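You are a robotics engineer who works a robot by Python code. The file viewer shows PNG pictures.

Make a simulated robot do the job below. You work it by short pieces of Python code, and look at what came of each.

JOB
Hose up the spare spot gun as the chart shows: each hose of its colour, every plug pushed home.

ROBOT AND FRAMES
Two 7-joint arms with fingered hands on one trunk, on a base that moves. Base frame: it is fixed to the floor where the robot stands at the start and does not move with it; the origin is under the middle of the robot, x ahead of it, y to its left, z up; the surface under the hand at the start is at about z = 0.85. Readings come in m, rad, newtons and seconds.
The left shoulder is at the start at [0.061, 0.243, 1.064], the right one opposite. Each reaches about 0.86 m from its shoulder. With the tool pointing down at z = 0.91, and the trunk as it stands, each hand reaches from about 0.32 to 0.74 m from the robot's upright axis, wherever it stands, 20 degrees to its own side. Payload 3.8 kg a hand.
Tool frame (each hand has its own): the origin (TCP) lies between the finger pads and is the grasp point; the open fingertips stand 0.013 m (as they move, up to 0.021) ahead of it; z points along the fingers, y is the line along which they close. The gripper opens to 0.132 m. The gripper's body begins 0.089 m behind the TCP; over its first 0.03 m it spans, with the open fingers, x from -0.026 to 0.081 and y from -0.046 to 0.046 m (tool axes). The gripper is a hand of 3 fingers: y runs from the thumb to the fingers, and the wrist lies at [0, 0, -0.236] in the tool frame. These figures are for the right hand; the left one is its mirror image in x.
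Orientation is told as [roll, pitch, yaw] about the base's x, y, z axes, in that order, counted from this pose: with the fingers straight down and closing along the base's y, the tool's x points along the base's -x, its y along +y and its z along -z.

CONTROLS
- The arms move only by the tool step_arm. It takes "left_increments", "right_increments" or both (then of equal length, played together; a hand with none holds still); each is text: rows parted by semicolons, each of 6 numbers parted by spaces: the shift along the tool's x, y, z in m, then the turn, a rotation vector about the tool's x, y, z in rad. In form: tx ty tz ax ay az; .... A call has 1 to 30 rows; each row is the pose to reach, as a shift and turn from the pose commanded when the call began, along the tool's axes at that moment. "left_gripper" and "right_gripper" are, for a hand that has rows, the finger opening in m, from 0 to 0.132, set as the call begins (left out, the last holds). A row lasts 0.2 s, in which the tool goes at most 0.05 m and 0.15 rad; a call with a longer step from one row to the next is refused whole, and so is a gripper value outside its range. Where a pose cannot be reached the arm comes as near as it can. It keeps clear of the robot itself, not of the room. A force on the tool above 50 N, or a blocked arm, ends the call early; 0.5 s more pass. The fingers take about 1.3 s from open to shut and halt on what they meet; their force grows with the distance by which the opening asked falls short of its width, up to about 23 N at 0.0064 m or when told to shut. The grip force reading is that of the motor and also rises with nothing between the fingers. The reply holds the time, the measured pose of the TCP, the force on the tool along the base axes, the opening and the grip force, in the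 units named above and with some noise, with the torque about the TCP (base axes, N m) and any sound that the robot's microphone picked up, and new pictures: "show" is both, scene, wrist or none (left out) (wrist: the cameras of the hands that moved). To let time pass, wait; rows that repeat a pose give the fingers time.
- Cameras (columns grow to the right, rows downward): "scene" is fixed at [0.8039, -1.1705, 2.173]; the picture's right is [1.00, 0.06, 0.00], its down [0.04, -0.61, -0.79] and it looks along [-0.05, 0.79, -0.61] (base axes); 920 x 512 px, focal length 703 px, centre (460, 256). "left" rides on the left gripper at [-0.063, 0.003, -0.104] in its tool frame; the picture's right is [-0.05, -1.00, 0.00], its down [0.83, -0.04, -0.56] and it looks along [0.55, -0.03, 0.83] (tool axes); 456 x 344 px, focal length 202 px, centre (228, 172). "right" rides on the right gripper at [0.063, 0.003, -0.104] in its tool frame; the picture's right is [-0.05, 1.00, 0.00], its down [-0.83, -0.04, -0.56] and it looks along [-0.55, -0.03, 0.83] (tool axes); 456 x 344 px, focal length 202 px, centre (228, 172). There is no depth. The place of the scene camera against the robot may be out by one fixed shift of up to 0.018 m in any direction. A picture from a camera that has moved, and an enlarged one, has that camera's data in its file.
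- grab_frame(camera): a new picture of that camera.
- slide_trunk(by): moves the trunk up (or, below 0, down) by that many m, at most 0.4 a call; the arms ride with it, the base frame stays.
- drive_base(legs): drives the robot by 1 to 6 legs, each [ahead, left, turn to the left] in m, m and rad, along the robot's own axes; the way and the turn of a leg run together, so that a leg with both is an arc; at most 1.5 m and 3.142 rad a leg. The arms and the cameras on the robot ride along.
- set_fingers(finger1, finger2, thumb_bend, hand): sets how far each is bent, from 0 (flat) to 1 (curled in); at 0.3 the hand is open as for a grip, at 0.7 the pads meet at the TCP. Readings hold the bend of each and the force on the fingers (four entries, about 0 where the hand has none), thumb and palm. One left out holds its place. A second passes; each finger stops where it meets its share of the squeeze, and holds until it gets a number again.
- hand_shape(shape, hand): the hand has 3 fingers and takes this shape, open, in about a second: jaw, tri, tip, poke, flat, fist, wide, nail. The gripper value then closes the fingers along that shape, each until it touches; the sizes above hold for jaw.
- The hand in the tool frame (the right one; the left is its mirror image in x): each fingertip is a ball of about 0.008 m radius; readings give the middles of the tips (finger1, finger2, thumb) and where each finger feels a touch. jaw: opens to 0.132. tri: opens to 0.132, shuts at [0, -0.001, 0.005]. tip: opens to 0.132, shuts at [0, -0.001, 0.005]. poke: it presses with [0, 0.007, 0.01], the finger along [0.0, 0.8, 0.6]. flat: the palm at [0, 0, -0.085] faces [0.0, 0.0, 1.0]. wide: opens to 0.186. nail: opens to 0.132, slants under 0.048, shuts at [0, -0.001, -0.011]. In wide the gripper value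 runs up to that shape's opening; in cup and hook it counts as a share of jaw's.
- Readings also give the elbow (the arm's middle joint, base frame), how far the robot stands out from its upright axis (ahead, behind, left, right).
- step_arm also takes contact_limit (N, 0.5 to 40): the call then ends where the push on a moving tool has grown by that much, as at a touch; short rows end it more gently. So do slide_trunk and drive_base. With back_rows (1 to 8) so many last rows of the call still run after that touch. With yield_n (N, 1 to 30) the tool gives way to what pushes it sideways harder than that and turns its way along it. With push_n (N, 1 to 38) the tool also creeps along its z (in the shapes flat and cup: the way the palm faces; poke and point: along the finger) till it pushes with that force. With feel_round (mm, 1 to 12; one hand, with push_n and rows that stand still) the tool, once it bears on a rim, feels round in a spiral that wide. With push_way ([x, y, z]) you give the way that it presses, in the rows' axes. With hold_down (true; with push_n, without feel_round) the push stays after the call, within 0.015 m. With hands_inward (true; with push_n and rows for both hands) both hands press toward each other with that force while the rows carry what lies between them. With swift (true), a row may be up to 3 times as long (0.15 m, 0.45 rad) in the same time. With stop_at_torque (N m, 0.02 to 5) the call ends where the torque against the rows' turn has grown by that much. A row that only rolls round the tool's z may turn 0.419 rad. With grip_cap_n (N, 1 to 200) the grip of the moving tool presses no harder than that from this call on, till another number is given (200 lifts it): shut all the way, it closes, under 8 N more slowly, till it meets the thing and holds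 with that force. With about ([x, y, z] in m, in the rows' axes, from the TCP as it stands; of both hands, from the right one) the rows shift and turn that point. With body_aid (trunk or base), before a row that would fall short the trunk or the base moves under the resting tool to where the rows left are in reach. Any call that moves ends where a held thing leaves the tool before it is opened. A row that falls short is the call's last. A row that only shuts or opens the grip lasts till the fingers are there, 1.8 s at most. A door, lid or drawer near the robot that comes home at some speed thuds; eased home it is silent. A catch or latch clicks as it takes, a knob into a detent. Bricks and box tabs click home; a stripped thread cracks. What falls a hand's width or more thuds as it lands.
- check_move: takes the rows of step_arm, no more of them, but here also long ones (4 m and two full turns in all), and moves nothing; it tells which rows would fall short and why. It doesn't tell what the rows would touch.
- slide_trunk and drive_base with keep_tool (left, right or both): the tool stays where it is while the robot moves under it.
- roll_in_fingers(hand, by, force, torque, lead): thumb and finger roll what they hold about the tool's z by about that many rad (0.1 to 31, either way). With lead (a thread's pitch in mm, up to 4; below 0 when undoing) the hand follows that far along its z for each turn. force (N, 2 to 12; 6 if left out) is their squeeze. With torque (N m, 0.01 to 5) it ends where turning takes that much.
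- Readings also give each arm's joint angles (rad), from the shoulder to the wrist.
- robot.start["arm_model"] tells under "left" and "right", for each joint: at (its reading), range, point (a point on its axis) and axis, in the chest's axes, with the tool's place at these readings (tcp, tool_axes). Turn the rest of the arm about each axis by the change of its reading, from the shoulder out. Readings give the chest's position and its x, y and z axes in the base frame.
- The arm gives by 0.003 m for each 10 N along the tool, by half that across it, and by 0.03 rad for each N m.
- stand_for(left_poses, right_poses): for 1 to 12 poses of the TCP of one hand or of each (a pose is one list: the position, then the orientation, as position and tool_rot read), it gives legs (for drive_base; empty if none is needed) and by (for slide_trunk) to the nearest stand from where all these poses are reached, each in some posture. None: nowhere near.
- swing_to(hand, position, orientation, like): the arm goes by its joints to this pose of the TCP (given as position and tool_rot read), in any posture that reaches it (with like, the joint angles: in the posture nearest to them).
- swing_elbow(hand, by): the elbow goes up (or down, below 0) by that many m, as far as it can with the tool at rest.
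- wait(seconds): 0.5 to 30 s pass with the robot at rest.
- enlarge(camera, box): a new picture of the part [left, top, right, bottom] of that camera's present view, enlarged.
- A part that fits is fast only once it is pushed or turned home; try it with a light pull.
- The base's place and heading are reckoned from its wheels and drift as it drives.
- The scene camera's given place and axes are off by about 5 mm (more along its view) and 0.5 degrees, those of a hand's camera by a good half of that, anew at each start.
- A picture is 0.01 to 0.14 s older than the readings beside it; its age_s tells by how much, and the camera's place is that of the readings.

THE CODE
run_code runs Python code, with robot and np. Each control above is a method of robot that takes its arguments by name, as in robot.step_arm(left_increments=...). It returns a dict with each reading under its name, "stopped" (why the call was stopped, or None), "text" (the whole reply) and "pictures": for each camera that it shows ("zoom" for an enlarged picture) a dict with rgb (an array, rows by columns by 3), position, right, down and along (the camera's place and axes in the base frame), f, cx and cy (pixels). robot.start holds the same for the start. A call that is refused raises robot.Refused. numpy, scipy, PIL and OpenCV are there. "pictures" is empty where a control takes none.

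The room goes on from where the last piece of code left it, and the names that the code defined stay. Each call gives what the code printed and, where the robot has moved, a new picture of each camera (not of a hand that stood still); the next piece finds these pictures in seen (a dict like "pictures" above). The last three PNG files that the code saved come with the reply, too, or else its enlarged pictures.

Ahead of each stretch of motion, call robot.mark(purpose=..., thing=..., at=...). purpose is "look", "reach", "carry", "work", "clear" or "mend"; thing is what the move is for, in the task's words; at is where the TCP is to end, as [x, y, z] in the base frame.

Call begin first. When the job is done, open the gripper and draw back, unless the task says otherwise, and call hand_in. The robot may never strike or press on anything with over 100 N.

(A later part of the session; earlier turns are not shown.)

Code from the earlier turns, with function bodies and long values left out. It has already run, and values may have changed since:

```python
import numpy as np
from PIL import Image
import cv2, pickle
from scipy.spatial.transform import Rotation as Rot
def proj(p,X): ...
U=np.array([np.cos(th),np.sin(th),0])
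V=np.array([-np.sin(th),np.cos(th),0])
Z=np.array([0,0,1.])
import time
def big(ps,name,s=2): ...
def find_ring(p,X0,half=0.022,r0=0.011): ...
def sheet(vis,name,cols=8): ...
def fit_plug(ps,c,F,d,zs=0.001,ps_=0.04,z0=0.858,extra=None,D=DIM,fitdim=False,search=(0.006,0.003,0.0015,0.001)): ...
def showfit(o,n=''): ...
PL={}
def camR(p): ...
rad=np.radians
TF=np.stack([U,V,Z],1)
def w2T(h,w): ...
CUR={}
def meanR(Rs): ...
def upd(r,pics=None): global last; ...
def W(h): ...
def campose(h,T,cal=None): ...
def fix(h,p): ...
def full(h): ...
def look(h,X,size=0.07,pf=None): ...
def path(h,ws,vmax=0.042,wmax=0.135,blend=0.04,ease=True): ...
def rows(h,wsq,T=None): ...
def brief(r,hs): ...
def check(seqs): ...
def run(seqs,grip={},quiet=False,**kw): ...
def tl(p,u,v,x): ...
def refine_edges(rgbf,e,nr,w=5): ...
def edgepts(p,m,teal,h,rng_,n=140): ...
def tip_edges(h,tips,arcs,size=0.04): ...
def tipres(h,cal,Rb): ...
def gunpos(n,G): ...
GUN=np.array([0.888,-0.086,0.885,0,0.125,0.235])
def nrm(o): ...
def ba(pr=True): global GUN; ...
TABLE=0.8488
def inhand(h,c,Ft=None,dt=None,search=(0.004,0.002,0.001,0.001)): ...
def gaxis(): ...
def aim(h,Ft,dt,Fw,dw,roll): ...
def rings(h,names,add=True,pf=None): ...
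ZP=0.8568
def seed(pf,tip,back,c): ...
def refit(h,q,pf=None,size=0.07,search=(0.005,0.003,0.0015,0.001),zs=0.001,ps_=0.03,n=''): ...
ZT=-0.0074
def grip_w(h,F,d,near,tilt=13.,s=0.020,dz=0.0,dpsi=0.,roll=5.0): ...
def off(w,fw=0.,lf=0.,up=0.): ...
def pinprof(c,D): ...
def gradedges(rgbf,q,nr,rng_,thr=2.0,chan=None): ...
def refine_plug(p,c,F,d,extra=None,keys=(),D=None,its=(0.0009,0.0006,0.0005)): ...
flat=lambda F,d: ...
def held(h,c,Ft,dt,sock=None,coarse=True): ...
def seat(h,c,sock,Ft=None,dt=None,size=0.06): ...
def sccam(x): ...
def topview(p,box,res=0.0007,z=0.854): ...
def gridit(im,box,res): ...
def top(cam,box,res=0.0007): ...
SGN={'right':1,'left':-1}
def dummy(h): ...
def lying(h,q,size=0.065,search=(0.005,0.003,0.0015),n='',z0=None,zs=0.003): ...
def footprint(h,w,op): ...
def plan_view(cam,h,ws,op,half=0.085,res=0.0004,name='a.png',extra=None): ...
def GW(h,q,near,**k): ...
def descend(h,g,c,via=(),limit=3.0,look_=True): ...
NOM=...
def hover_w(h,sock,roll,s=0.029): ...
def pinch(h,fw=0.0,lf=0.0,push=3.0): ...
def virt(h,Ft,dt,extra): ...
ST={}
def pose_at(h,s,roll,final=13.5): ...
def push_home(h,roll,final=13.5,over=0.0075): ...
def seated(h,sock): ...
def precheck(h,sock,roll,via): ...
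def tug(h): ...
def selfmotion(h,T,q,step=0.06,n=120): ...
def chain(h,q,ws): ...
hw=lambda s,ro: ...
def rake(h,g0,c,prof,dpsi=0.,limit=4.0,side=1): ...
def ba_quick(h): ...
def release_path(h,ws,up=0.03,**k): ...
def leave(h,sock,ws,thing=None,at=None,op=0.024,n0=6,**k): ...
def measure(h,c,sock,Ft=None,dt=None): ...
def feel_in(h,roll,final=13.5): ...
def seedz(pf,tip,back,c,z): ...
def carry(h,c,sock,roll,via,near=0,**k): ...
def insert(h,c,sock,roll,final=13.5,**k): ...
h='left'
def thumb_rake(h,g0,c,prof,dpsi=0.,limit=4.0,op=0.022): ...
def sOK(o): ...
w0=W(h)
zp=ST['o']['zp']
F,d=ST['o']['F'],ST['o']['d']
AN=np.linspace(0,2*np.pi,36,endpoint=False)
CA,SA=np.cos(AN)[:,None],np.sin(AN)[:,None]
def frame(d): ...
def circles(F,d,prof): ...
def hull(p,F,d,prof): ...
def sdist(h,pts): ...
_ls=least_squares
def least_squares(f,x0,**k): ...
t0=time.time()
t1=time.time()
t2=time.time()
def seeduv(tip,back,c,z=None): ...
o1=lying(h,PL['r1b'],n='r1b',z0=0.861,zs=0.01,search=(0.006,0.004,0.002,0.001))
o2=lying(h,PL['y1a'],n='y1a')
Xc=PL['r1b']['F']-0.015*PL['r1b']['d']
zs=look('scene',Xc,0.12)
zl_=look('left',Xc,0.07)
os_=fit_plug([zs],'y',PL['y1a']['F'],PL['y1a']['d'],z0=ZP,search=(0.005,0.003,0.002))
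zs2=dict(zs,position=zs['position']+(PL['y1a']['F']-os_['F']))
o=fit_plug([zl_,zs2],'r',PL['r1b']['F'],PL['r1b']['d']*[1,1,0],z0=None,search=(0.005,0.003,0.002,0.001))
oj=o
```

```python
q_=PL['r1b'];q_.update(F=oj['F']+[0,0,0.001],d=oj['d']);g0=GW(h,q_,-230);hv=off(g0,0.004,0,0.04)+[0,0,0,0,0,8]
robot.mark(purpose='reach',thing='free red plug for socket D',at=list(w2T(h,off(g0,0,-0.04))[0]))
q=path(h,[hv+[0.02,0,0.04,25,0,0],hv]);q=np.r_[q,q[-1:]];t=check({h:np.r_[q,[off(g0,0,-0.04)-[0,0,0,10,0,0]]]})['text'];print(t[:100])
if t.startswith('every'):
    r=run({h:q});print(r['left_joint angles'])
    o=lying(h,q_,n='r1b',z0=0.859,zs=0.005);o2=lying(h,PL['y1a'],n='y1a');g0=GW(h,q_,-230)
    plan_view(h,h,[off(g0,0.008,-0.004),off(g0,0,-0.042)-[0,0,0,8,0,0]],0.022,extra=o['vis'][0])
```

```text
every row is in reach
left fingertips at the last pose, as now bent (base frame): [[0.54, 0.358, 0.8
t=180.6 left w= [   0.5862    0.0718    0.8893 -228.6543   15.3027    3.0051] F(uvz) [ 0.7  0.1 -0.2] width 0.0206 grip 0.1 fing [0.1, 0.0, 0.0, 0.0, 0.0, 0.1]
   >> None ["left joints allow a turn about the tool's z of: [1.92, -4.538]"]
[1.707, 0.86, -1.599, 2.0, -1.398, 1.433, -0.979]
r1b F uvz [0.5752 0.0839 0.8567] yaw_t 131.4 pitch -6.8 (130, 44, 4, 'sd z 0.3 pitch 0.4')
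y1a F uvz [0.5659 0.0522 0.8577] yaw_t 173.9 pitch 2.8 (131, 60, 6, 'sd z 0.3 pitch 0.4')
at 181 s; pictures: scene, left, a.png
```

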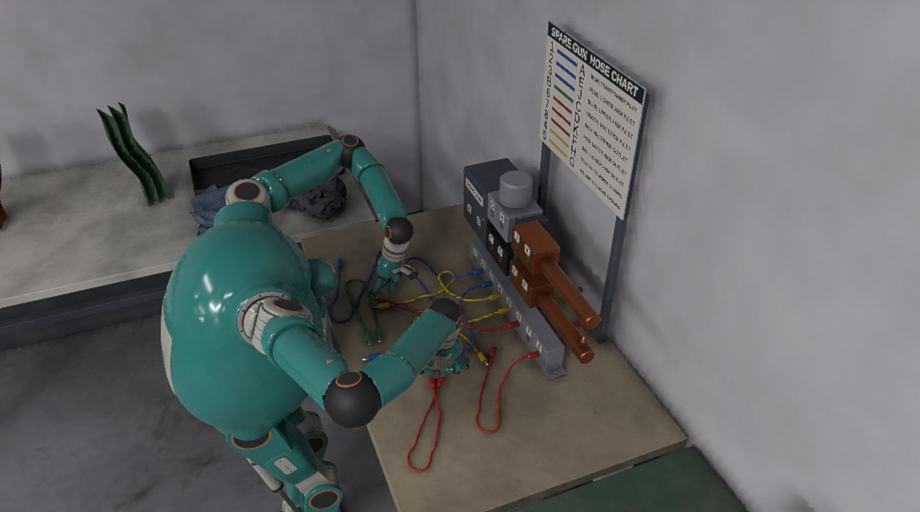

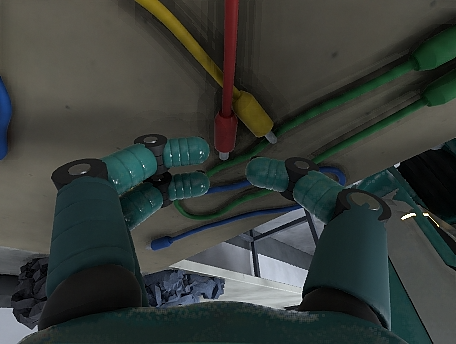

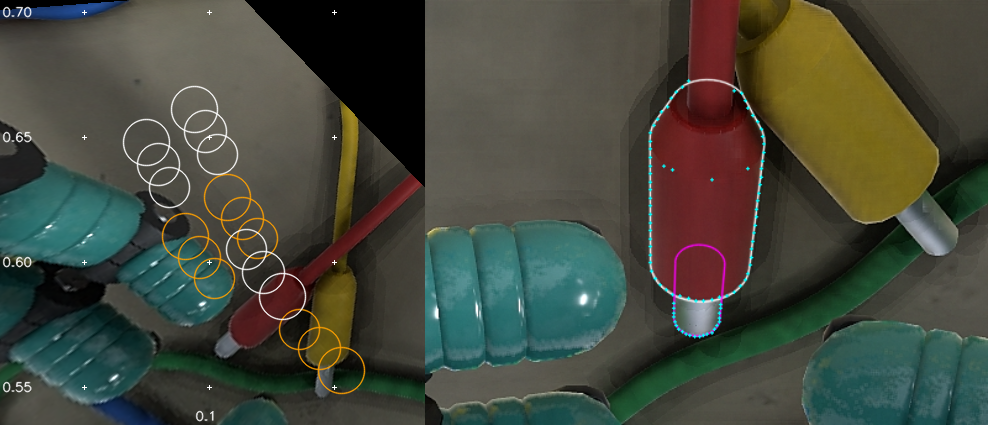

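```python
def thumb_rake(h,g0,c,prof,dpsi=0.,limit=4.0,op=0.022):
    """prof: thumb ball (mm outside the plug's axis, mm over the table, roll in deg[, mm forward])"""
    sg=SGN[h];tb=np.array([0,-op/2-0.0096,-0.0123]);pt,Rt=w2T(h,g0);ax=pt+Rt@np.array([0,-0.001,ZT]);tb0=pt+Rt@tb
    a=rad(g0[3]);lf=TF@np.array([-np.sin(a),np.cos(a),0])*sg;fd=TF@np.array([np.cos(a),np.sin(a),0]);e0=(ax-tb0)@lf;E0,E1=prof[0][0],prof[-1][0]
    def mk(e,hh,ro,fw=0):
        w=g0.copy();w[5]=sg*ro;w[3]+=dpsi*np.clip((E0-e)/max(E0-E1,1e-6),0,1);Rm=w2T(h,w)[1]
        X=tb0+lf*(e0-e/1000)+fd*fw/1000;X[2]=TABLE+0.001+hh/1000;w[:3]=TF.T@(X-Rm@tb);return w
    w0=W(h);a_=mk(*prof[0]);n=max(3,int(np.ceil(np.linalg.norm((a_-w0)[:3])/0.007)))
    q=[w0+(a_-w0)*np.r_[[min(1,(i+1)/n*1.4)]*2,((i+1)/n)**1.5,[min(1,(i+1)/n*1.3)]*3] for i in range(n-1)]
    q+=[mk(*p_) for p_ in prof];end=mk(prof[-1][0],10.0,5,*prof[-1][3:]);q+=[end+[0,0,u/1000,0,0,0] for u in(-0.7,-1.8,-2.8,-3.6)]
    r=run({h:q},contact_limit=limit);print('   off plan (uvz mm)',np.round((W(h)-end)[:3]*1000,1))
    o=held(h,c,np.array([-0.019*SGN[h],-0.004,-0.002]),np.array([-0.966*SGN[h],0,0.259]))
    print('   s=%.1f'%(1000*(o['Ft']-[0,0,-0.0125])@o['dt']));big(o['vis'],'a.png',1);return o
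o=thumb_rake(h,g0,'r',[(16.5,23,-9.5,10),(15,21,-9.5,10),(11,20.6,-9.3,10),(6,20,-8.5,8.5),(1,19,-7,6.5),(-4,18,-5.5,4.5),(-9,16.5,-3.5,2.5),(-14,14.7,-1,1),(-18,12.7,1.8,0),(-21.5,11.3,4,-1),(-23,10.8,5,-1.5)],dpsi=-9)
```

```text
t=185.4 left w= [   0.625     0.0967    0.8501 -237.2372   14.7552   -5.0557] F(uvz) [-0.4 -0.5  0.6] width 0.0212 grip 0.1 fing [0.3, 0.0, 0.1, 0.1, 0.2, 0.0]
   >> stopped in row 18 (left hand): the force on the tool changed by as much as was asked; the commanded pose now lies on the row's line, as far along as the tool got ['left_touch: [[-0.0156, 0.0126, -0.0026], -, -]', "left joints allow a turn about the tool's z of: [1.92, -4.014]", "stopped in row 18 (left hand): the force on the tool changed by as much as was asked; the commanded pose now lies on the row's line, as far along as the tool got"]
   off plan (uvz mm) [0.7 0.7 0.3]
held F uvz [0.6189 0.107  0.8555] yaw_t 106.5 pitch -5.4 (21, 0, 1, 'sd z 3.0 pitch 8.9')
   in tool [ 0.0129  0.0009 -0.0021] tilt 20.9 yaw 15.6
   s=15.5
at 185 s; pictures: scene, left, a.png
```

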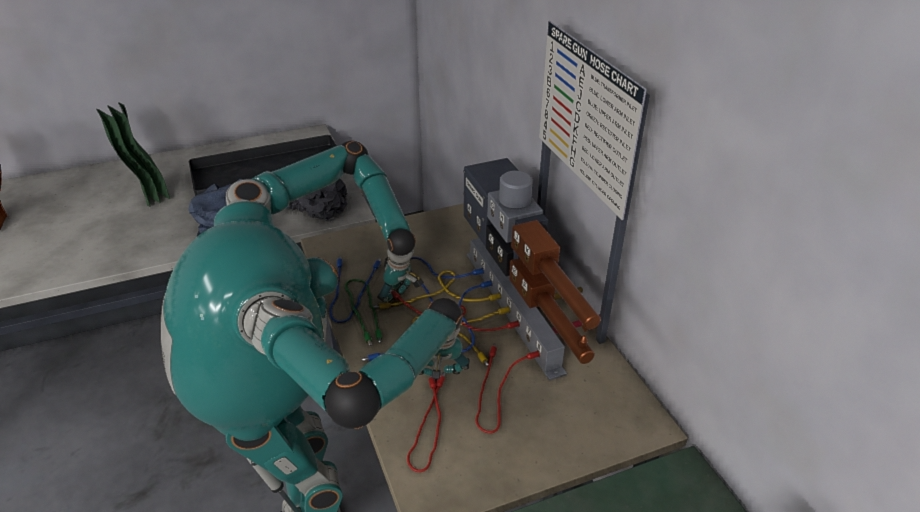

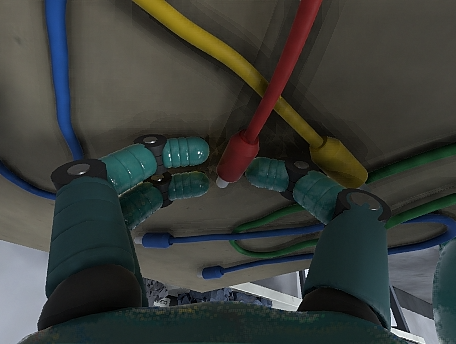

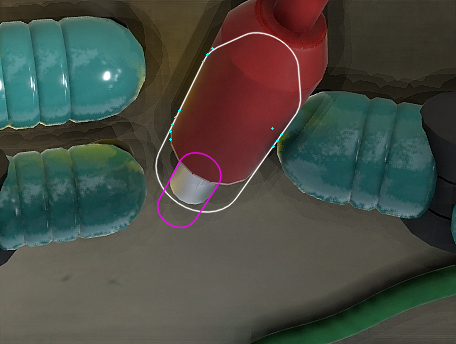

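```python
pf=full(h);q_=seedz(pf,(220,186),(249,138),'r',0.858);o=lying(h,q_,n='r1b',search=(0.004,0.003,0.0015,0.001),z0=0.858);PL['r1b']=q_
g=GW(h,q_,-250);print(g,W(h));plan_view(h,h,[W(h),g],0.022,extra=o['vis'][0])
```

```text
r1b F uvz [0.6215 0.0982 0.8563] yaw_t 106.2 pitch -5.2 (119, 40, 10, 'sd z 0.2 pitch 0.3')
[   0.6282    0.081     0.8498 -253.8041   15.       -5.    ] [   0.625     0.0967    0.8501 -237.2372   14.7552   -5.0557]
at 185 s; pictures: a.png
```

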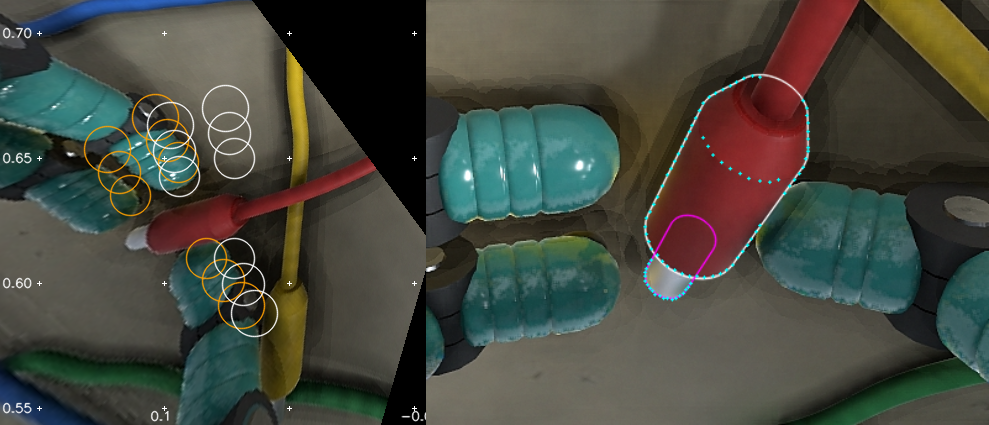

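```python
g=off(GW(h,q_,-250,tilt=13.,dpsi=2),0,-0.0015,-0.0003);w0=W(h)
q=[w0+(g-w0)*t_+[0,0,u/1000,0,0,0] for t_,u in[(0.12,1.5),(0.4,2),(0.7,2),(0.92,1.8),(1,0.8),(1,-0.5),(1,-1.7),(1,-2.7)]]
r=run({h:q},contact_limit=3.5)
o=held(h,'r',np.array([0.019,-0.002,-0.002]),np.array([0.95,0,0.3]));ok,fw=sOK(o);print(ok,fw);big(o['vis'],'b.png',1)
def feel_in(h,roll,final=13.5):
    o=ST['o'];s0=(o['S']-o['F'])@gaxis();w0=W(h)
    ss=[max(0.0205,s0-0.005),0.0185,0.016,0.014,0.012,0.0095,0.007];q=np.array([pose_at(h,s,roll,final) for s in ss])
    n=int(max(rad(np.linalg.norm((q[0]-w0)[3:]))/0.06,np.linalg.norm((q[0]-w0)[1:3])/0.003))
    q=np.array([w0+(q[0]-w0)*(i+1)/(n+1) for i in range(n)]+list(q))
    r=run({h:q},contact_limit=12.0);dpt=(W(h)-q[-1])[0];ST['s']=0.007-dpt;print('   body %.1f mm from the ring'%(ST['s']*1000))
    return ST['s']<0.011
w0=W(h);ro=-5.;w=hover_w(h,'D',ro)
via=[w0+[0,0.005,0.07,10,0,0],[0.62,0.04,1.02,-150,15,-5],[0.69,-0.04,1.05,-55,15,-5],w+[-0.045,0,0.012,-8,0,0]]
if ok and precheck(h,'D',ro,via) and pinch(h,fw) and carry(h,'r','D',ro,via):insert(h,'r','D',ro)
```

```text
t=187.6 left w= [   0.6292    0.0814    0.8493 -251.7424   13.3283   -5.0552] F(uvz) [-0.2 -0.5  0. ] width 0.0212 grip 0.0 fing [0.1, 0.0, 0.0, 0.0, 0.5, 0.1]
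   >> stopped in row 8 (left hand): the force on the tool changed by as much as was asked; the commanded pose now lies on the row's line, as far along as the tool got ['left_touch: [-, -, [-0.0034, -0.0195, -0.0051]]', "left joints allow a turn about the tool's z of: [1.745, -4.363]", "stopped in row 8 (left hand): the force on the tool changed by as much as was asked; the commanded pose now lies on the row's line, as far along as the tool got"]
held F uvz [0.6204 0.0927 0.8555] yaw_t 111.5 pitch -5.7 (128, 35, 8, 'sd z 0.2 pitch 0.3')
   in tool [ 0.0146 -0.0042 -0.0033] tilt 18.7 yaw -3.7
True -0.003
left hand would fall short: row 21, 22, 23, 24, 25, 26, 27, 28, 29, 30 (row 21: joint 7 at its end (1 is at the shoulder); short by 0.002 m and 1.344 rad; another posture of the arm reaches the last pose; with body_aid the robot looks for a place from which the rows are in reach)
left fingertips at the last pose, as now bent (base frame): [[0.806, 0.308, 1.012], [0.826, 0.317, 1.02], [0.801, 0.347, 1.013]]
at 188 s; pictures: scene, left, b.png
```

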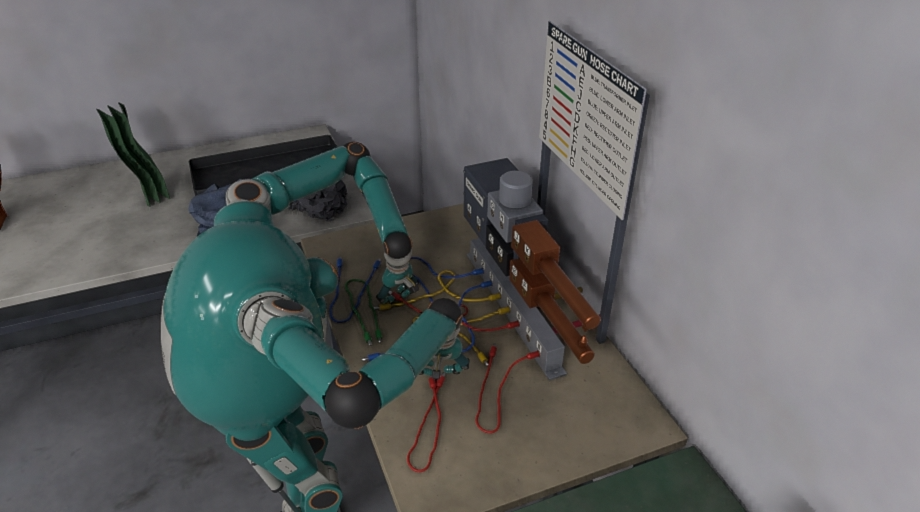

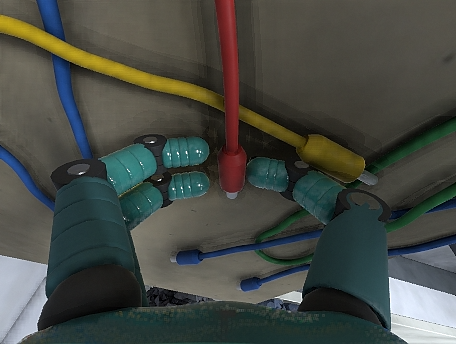

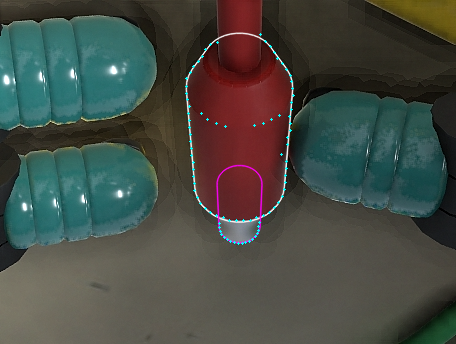

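```python
def rows(h,wsq,T=None):
    p0,R0_=T or CUR[h];out=[];prev=np.zeros(3)
    for w in wsq:
        p,Rm=w2T(h,w);rv=Rot.from_matrix(R0_.T@Rm).as_rotvec();n=np.linalg.norm(rv)
        if n>0.5:
            alt=rv*(1-2*np.pi/n)
            if np.linalg.norm(alt-prev)<np.linalg.norm(rv-prev):rv=alt
        prev=rv;out.append(' '.join('%.5f'%x for x in np.r_[R0_.T@(p-p0),rv]))
    return '; '.join(out)
ok=precheck(h,'D',ro,via)
if ok:
    w0=W(h);q=[off(w0,f/1000,l/1000,u/1000) for f,l,u in[(0,1.5,1.2),(-2.5,2,1.2),(-4.3,2,0.6),(-4.3,2,-0.6),(-4.3,2,-1.2)]]
    r=run({h:q});o=held(h,'r',np.array([0.018,-0.002,-0.002]),np.array([0.95,0,0.3]));ok,fw=sOK(o);print(ok,fw);big(o['vis'],'b.png',1)
    w0=W(h);via[0]=w0+[0,0.005,0.07,10,0,0]
    if ok and abs(fw)<0.0025 and pinch(h,fw) and carry(h,'r','D',ro,via):insert(h,'r','D',ro)
```

```text
every row is in reach
t=188.7 left w= [   0.6284    0.0761    0.8496 -251.7688   13.2961   -5.0306] F(uvz) [-1.5 -1.   3.5] width 0.0212 grip 0.1 fing [1.2, 0.0, 0.1, 0.0, 3.0, 0.0]
   >> None ['left_touch: [[-0.0163, 0.0124, -0.0022], -, [-0.005, -0.0203, -0.0037]]', "left joints allow a turn about the tool's z of: [1.745, -4.363]"]
held F uvz [0.6181 0.0888 0.856 ] yaw_t 114.5 pitch -6.0 (129, 35, 7, 'sd z 0.2 pitch 0.3')
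   in tool [ 0.0165 -0.0052 -0.0032] tilt 18.6 yaw -6.7
True -0.0015784064284913336
t=189.9 left w= [   0.6296    0.0751    0.8492 -252.2069   13.1513   -5.0344] F(uvz) [ 0.5  0.2 -0.1] width 0.0121 grip 15.6 fing [8.2, 8.0, 0.0, 0.0, 15.8, 0.1]
   >> None ['left_mean force: [-0.14, 0.51, 2.26]', 'left_touch: [[-0.01, 0.0078, -0.0122], [0.0114, 0.0063, -0.0105], [-0.0001, -0.0078, -0.0128]]', 'right_mean force: [-0.41, -0.28, -0.09]', "left joints allow a turn about the tool's z of: [1.745, -4.363]"]
t=198.2 left w= [ 0.8412 -0.0459  1.0038 -2.0103 16.4741 -4.8121] F(uvz) [-0.3  0.3  0.6] width 0.0108 grip 16.0 fing [7.2, 6.1, 0.1, 0.0, 12.6, 0.0]
   >> None ['left_touch: [[-0.0092, 0.0078, -0.0132], [0.0109, 0.0059, -0.0096], [-0.0007, -0.0081, -0.0124]]', "left joints allow a turn about the tool's z of: [5.585, -0.873]"]
held F uvz [ 0.8574 -0.0438  1.0109] yaw_t 1.4 pitch -5.1 (66, 32, 9, 'sd z 0.3 pitch 0.3')
   in tool [ 0.0176 -0.002  -0.0025] tilt 21.3 yaw -3.8
   ring off(vz mm) [ 0.8 -0.6] r 0.01028 q 0.81
   tip-socket (uvz mm) [-16.1   2.4   0.7]
t=200.4 left w= [ 0.8652 -0.0481  0.9998 -3.884  21.7364 -5.2171] F(uvz) [-2.3 -0.   0.6] width 0.0105 grip 22.9 fing [7.8, 7.1, 0.0, 0.0, 14.6, 0.1]
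   >> None ['left_touch: [[-0.0086, 0.0085, -0.0128], [0.0117, 0.0054, -0.0092], [0.0009, -0.0073, -0.0119]]', "left joints allow a turn about the tool's z of: [5.585, -0.873]"]
   body 8.7 mm from the ring
t=202.3 left w= [ 0.8769 -0.0488  0.9987 -3.9396 21.5827 -5.1364] F(uvz) [-15.3   2.9  -0.8] width 0.0106 grip 22.8 fing [10.8, 14.8, 0.1, 0.0, 22.5, 0.1]
   >> None ['left_touch: [[-0.0095, 0.0074, -0.0134], [0.0129, 0.0064, -0.0082], [0.0014, -0.0081, -0.0121]]', "left joints allow a turn about the tool's z of: [5.411, -0.524]", 'heard: snap']
t=203.5 left w= [ 0.8761 -0.0491  0.9994 -3.8367 21.9023 -5.2228] F(uvz) [ 5.1 -0.3 -0.2] width 0.0097 grip 23.1 fing [8.9, 9.9, 0.0, 0.1, 18.5, 0.0]
   >> None ['left_mean force: [4.78, 2.42, -0.31]', 'left_touch: [[-0.0094, 0.0067, -0.0131], [0.0112, 0.0066, -0.0091], [0.0003, -0.0081, -0.0123]]', 'right_mean force: [0.14, -0.03, -0.25]', "left joints allow a turn about the tool's z of: [5.585, -0.873]"]
   pull 5.4 N, hand came back 0.9 mm
RESULT True
at 204 s; pictures: scene, left, b.png, a.png
```

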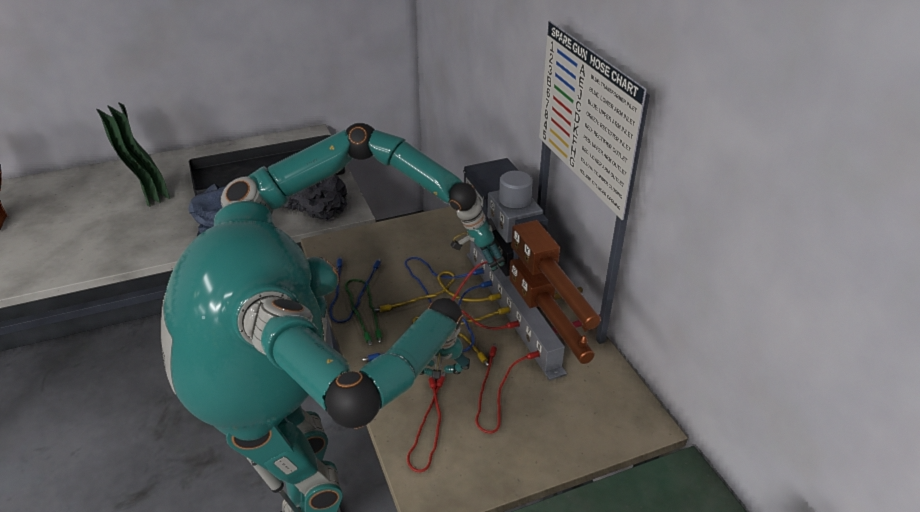

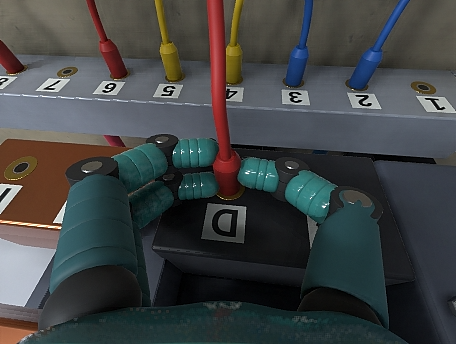

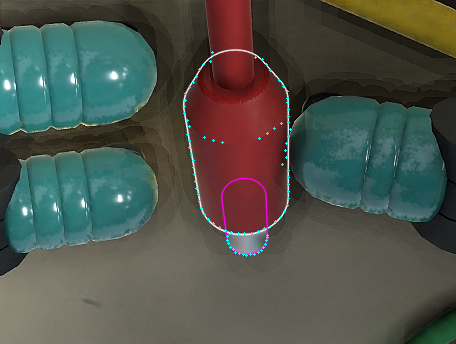

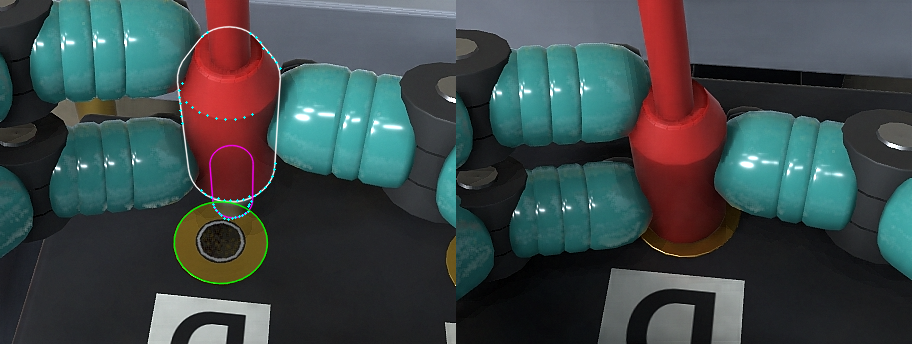

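```python
d=np.array([0.955,-0.045,0.29]);NOM['left']=(np.array([0.0193,-0.0017,-0.0007]),d/np.linalg.norm(d))
q_=PL['y1a'];q_.update(seeduv((0.553,0.043),(0.600,0.038),'y'))
g0=GW(h,q_,-190);hv=off(g0,0,0,0.045);w0=W(h)
if leave(h,'D',[w0+[-0.07,0.03,0.06,-12,0,0],[0.66,0.07,1.02,-110,15,-5],hv+[0.01,0,0.04,15,0,0],hv],'free yellow plug for socket H',g0,op=0.022):
    plan_view(h,h,[g0],0.022,half=0.08)
```

```text
t=209.8 left w= [   0.5854    0.0426    0.8975 -186.2326   15.2792   -5.3245] F(uvz) [ 0.1  1.2 -0.1] width 0.0207 grip 0.1 fing [0.0, 0.0, 0.0, 0.0, 0.1, 0.1]
   >> None ["left joints allow a turn about the tool's z of: [2.793, -3.84]"]
at 210 s; pictures: scene, left, a.png
```

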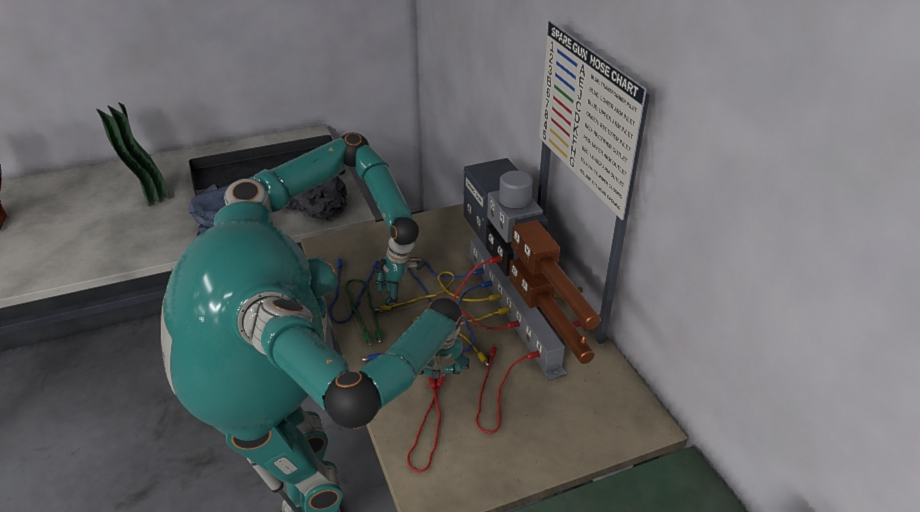

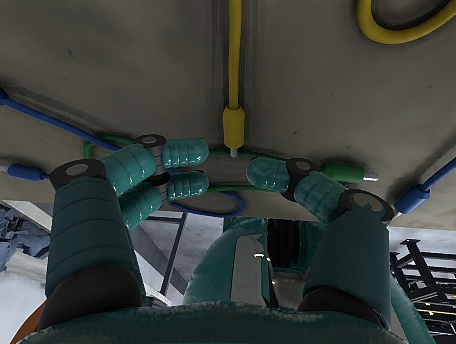

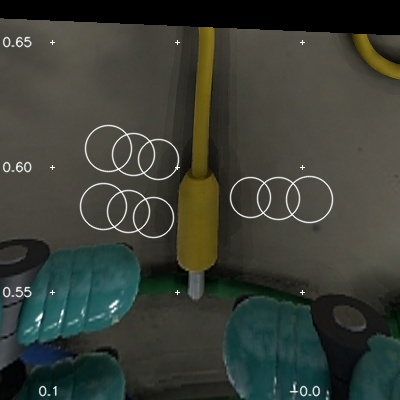

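```python
o=lying(h,q_,n='y1a',search=(0.007,0.004,0.002,0.001));g=GW(h,q_,-185)
o=descend(h,g,'y');ok,fw=sOK(o)
w0=W(h);ro=-8.;w=hover_w(h,'H',ro)
via=[w0+[0.005,0.005,0.09,10,0,0],[0.66,0.05,1.07,-90,15,-6],w+[-0.07,0.015,0.015,-15,0,0]]
if ok and precheck(h,'H',ro,via) and pinch(h,fw) and carry(h,'y','H',ro,via):insert(h,'y','H',ro)
```

```text
y1a F uvz [0.5663 0.0422 0.857 ] yaw_t 178.6 pitch 1.6 (131, 54, 5, 'sd z 0.3 pitch 0.4')
t=212.9 left w= [   0.5865    0.0427    0.85   -181.495    14.8893   -4.8271] F(uvz) [0.3 0.3 0.4] width 0.0219 grip 0.1 fing [1.3, 0.0, 0.0, 0.1, 0.6, 0.0]
   >> stopped in row 12 (left hand): the force on the tool changed by as much as was asked; the commanded pose now lies on the row's line, as far along as the tool got ['left_touch: [[-0.016, 0.0144, -0.0032], -, [-0.0052, -0.0232, -0.0028]]', "left joints allow a turn about the tool's z of: [2.793, -3.84]", "stopped in row 12 (left hand): the force on the tool changed by as much as was asked; the commanded pose now lies on the row's line, as far along as the tool got"]
   height over plan 0.2 mm
held F uvz [0.5665 0.0417 0.8568] yaw_t 178.6 pitch 0.8 (130, 35, 5, 'sd z 0.2 pitch 0.3')
   in tool [ 0.0211 -0.0009 -0.0016] tilt 14.1 yaw -0.1
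   s=23.2
every row is in reach
t=214.0 left w= [   0.5842    0.0435    0.8493 -181.4548   14.8646   -4.8086] F(uvz) [-0.8 -0.2  1. ] width 0.0113 grip 22.5 fing [5.2, 6.5, 0.0, 0.0, 10.9, 0.1]
   >> None ['left_mean force: [0.0, 0.88, 2.58]', 'left_touch: [[-0.0102, 0.0053, -0.0097], [0.0125, 0.0069, -0.0066], [0.0008, -0.0085, -0.0099]]', 'right_mean force: [0.23, -0.27, -0.03]', "left joints allow a turn about the tool's z of: [2.793, -3.84]"]
t=220.0 left w= [ 0.842  -0.0476  1.1128 -2.6835 17.3492 -8.1776] F(uvz) [-0.5 -0.2 -0.9] width 0.0064 grip 23.5 fing [9.1, 11.7, 0.1, 0.0, 20.9, 0.0]
   >> None ['left_touch: [[-0.0094, 0.0052, -0.009], [0.0135, 0.0056, -0.0067], [0.0008, -0.0074, -0.0079]]', "left joints allow a turn about the tool's z of: [5.585, -0.873]"]
held F uvz [ 0.8625 -0.0455  1.1196] yaw_t 1.7 pitch 7.7 (64, 40, 9, 'sd z 0.3 pitch 0.5')
   in tool [ 0.0216 -0.0021 -0.0008] tilt 9.0 yaw -3.2
   ring off(vz mm) [0.9 0.3] r 0.01017 q 0.89
   tip-socket (uvz mm) [-11.1   0.7   2.1]
t=222.3 left w= [ 0.8607 -0.0482  1.1147 -3.2327 11.7895 -7.8944] F(uvz) [-4.2  0.9 -2.8] width 0.0062 grip 23.1 fing [10.8, 10.5, 0.0, 0.1, 21.1, 0.0]
   >> None ['left_touch: [[-0.008, 0.0059, -0.0082], [0.01, 0.0056, -0.0051], [0.0006, -0.0072, -0.0082]]', "left joints allow a turn about the tool's z of: [5.236, -1.047]"]
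   body 7.7 mm from the ring
t=224.2 left w= [ 0.8719 -0.0475  1.1137 -3.1636 13.3026 -7.9614] F(uvz) [-12.7   2.2  -3.7] width 0.0061 grip 22.9 fing [11.9, 10.1, 0.0, 0.0, 22.9, 0.0]
   >> None ['left_touch: [[-0.0092, 0.0065, -0.008], [0.01, 0.0062, -0.0048], [0.0023, -0.0082, -0.0072]]', "left joints allow a turn about the tool's z of: [5.236, -0.873]", 'heard: snap']
t=225.0 left w= [ 0.8715 -0.0473  1.1147 -3.0587 13.7114 -8.0555] F(uvz) [ 4.3 -0.4 -3.8] width 0.0057 grip 23.5 fing [10.3, 10.8, 0.1, 0.1, 20.3, 0.0]
   >> None ['left_mean force: [3.04, 1.45, -3.76]', 'left_touch: [[-0.0073, 0.0061, -0.0072], [0.0112, 0.0063, -0.0058], [0.0005, -0.0078, -0.0081]]', 'right_mean force: [-0.04, 0.02, 0.19]', "left joints allow a turn about the tool's z of: [5.236, -1.047]"]
   pull 3.4 N, hand came back 0.4 mm
RESULT True
at 225 s; pictures: scene, left, a.png
```

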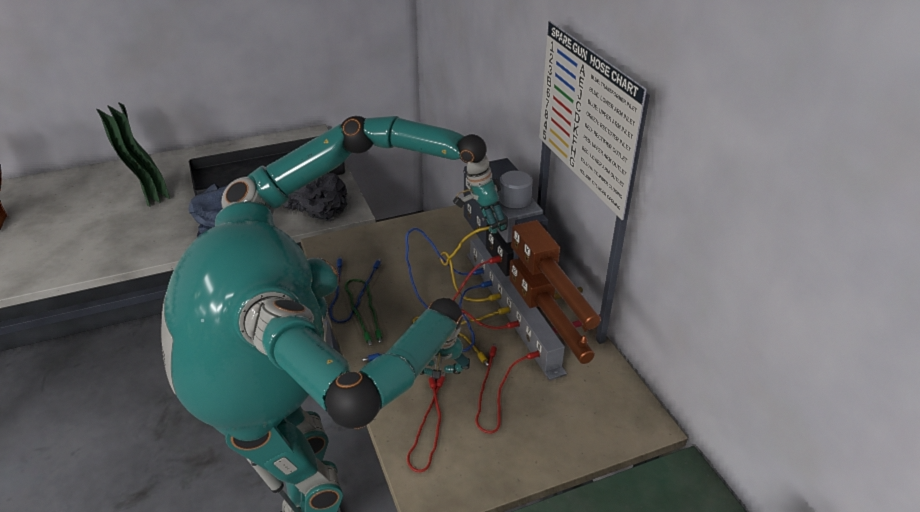

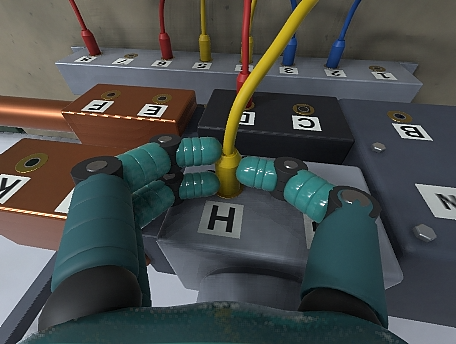

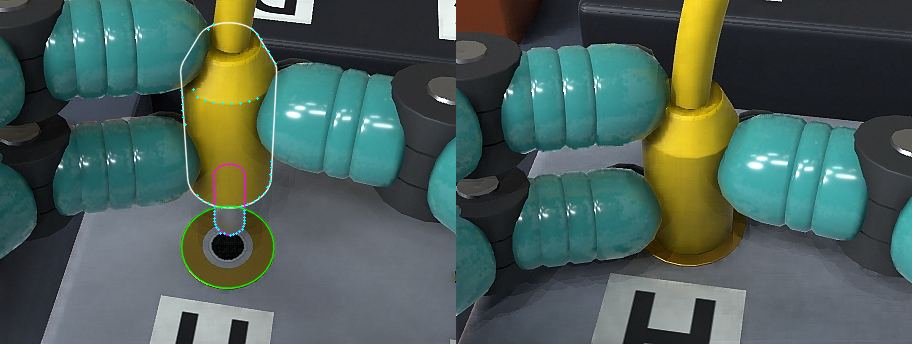

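```python
w0=W(h)
if leave(h,'H',[w0+[-0.08,0.03,0.05,-10,0,0],[0.63,0.20,1.13,-50,15,-5]],op=0.022):
    Xc=0.77*U+0.03*V+0.93*Z
    a=look('left',Xc,0.45);b=look('right',Xc,0.42);c=look('scene',Xc,0.42)
    big([a,b],'a.png');Image.fromarray(c['rgb']).save('b.png');za_,zb_,zc_=a,b,c
```

```text
t=228.3 left w= [  0.6285   0.2012   1.1317 -50.0468  14.8677  -5.0326] F(uvz) [ 0.6 -0.8 -0.3] width 0.0223 grip 0.0 fing [0.0, 0.1, 0.1, 0.0, 0.0, 0.0]
   >> None ["left joints allow a turn about the tool's z of: [4.538, -1.396]"]
at 228 s; pictures: scene, left, a.png, b.png
```

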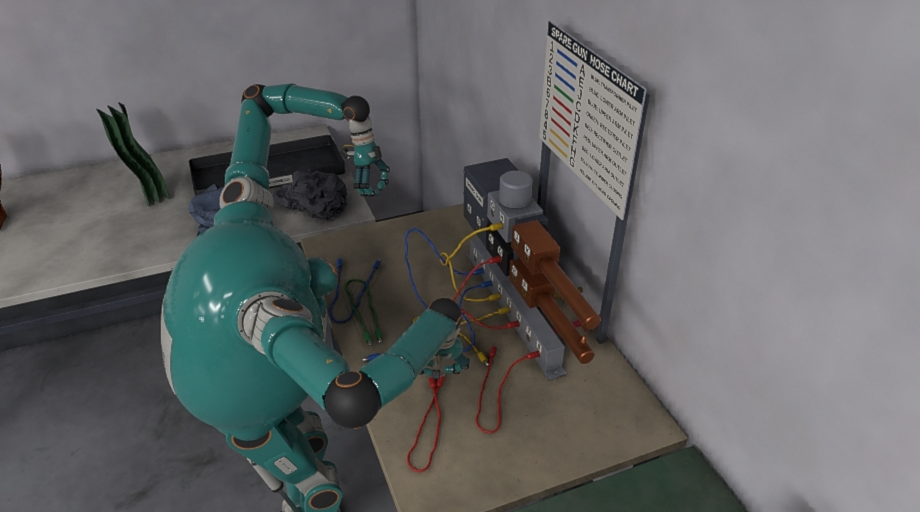

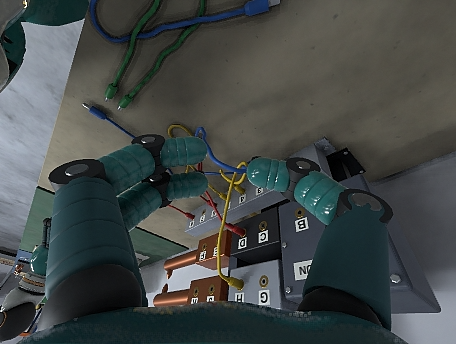

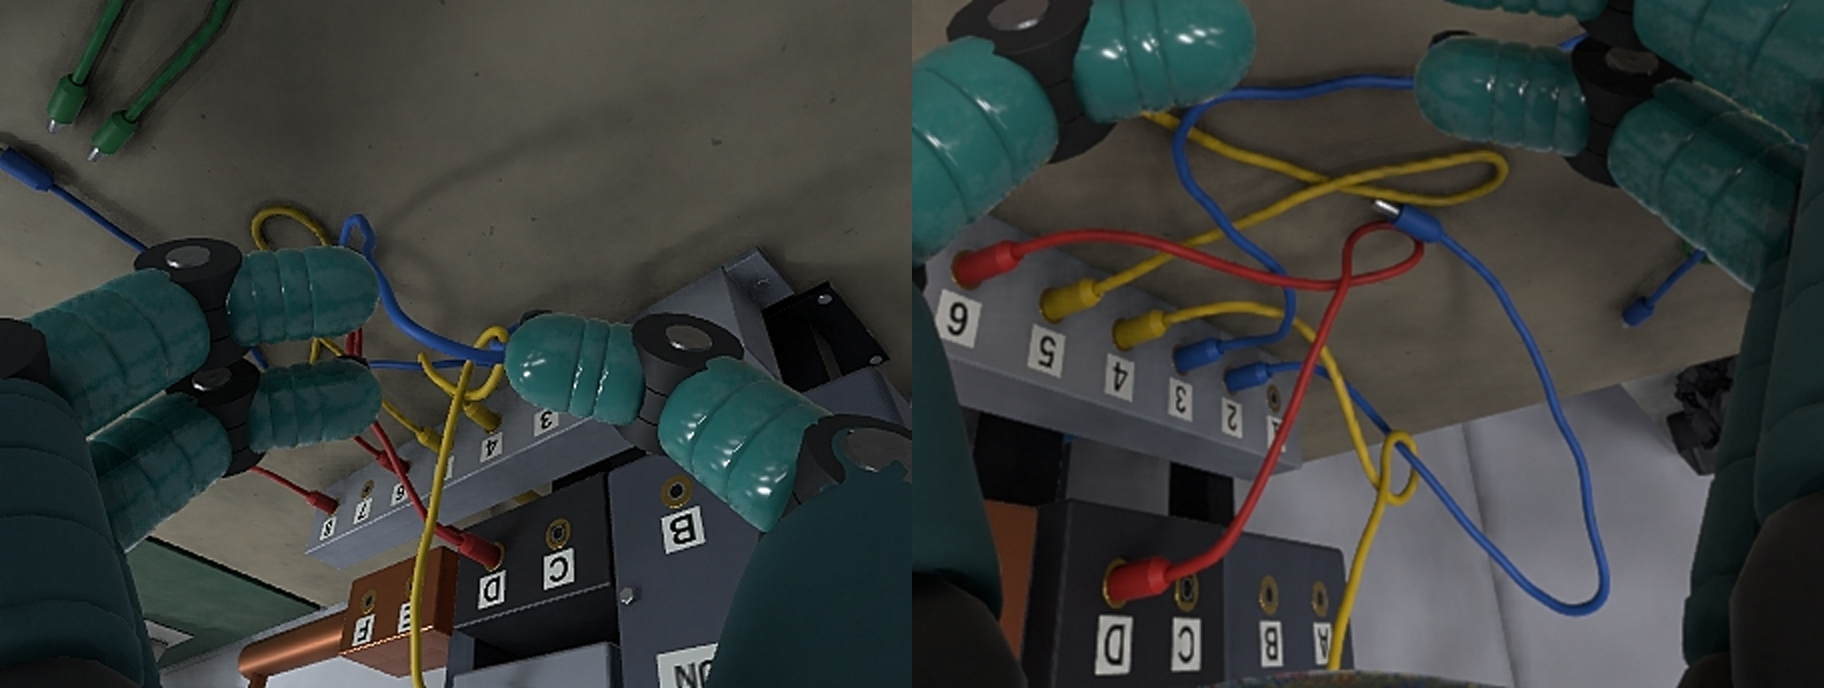

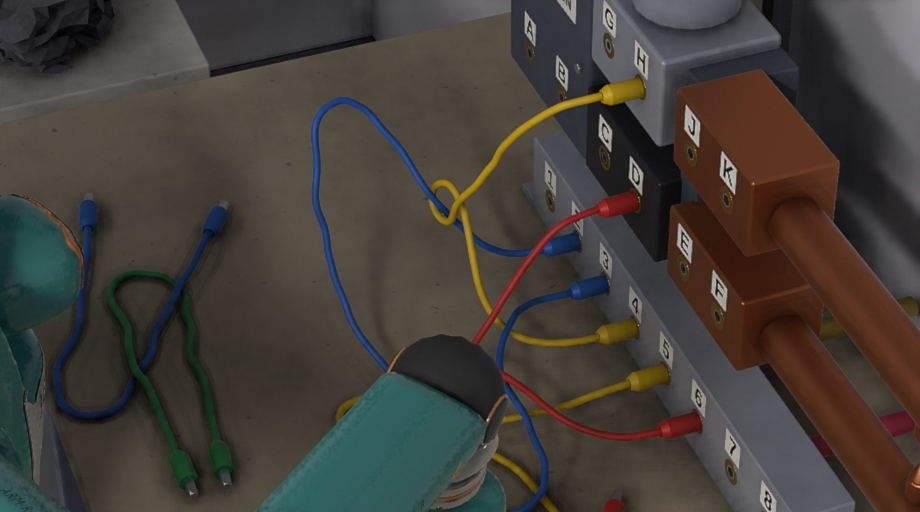

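```python
import inspect
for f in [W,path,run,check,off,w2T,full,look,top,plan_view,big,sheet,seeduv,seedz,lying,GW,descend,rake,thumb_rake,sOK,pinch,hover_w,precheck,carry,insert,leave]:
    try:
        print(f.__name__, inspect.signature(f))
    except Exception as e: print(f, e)
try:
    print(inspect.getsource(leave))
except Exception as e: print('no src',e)
print(W('left'),W('right'))
pf=full('scene')
print(type(pf), pf.keys() if hasattr(pf,'keys') else None, pf['rgb'].shape)
```

```text
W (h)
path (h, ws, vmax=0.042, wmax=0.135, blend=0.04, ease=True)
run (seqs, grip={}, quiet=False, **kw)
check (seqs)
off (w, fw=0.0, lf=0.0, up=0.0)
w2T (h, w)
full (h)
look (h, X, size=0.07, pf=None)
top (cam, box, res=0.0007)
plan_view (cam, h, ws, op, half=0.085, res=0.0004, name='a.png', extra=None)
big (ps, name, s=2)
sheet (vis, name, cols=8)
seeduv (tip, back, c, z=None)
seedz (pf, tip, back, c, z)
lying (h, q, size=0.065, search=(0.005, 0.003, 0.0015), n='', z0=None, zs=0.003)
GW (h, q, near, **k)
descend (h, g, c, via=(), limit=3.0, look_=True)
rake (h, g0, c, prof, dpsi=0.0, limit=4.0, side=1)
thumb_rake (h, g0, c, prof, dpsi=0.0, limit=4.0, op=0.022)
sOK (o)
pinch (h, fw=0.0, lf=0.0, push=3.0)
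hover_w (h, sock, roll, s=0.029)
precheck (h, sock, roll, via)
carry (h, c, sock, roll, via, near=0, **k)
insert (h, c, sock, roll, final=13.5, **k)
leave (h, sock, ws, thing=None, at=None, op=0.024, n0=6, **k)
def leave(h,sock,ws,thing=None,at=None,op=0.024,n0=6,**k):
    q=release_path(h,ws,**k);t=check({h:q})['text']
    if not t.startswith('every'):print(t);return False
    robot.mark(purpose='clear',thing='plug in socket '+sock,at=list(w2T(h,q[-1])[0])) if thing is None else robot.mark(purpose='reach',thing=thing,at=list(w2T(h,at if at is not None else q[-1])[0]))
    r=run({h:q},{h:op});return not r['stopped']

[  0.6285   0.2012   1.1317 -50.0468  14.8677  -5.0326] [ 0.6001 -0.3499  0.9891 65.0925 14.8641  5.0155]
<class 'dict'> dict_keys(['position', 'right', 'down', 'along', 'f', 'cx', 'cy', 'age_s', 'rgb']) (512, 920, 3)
at 228 s; pictures: none, as the robot has not moved
```

```python
import types
im=top('scene',(0.42,0.92,-0.55,0.35),0.0006);Image.fromarray(im).save('a.png')
pl=full('left');big([pl],'b.png',3)
z=look('scene',0.75*U-0.03*V+0.95*Z,0.5);big([z],'c.png',1.5)
```

```text
at 228 s; pictures: a.png, b.png, c.png
```

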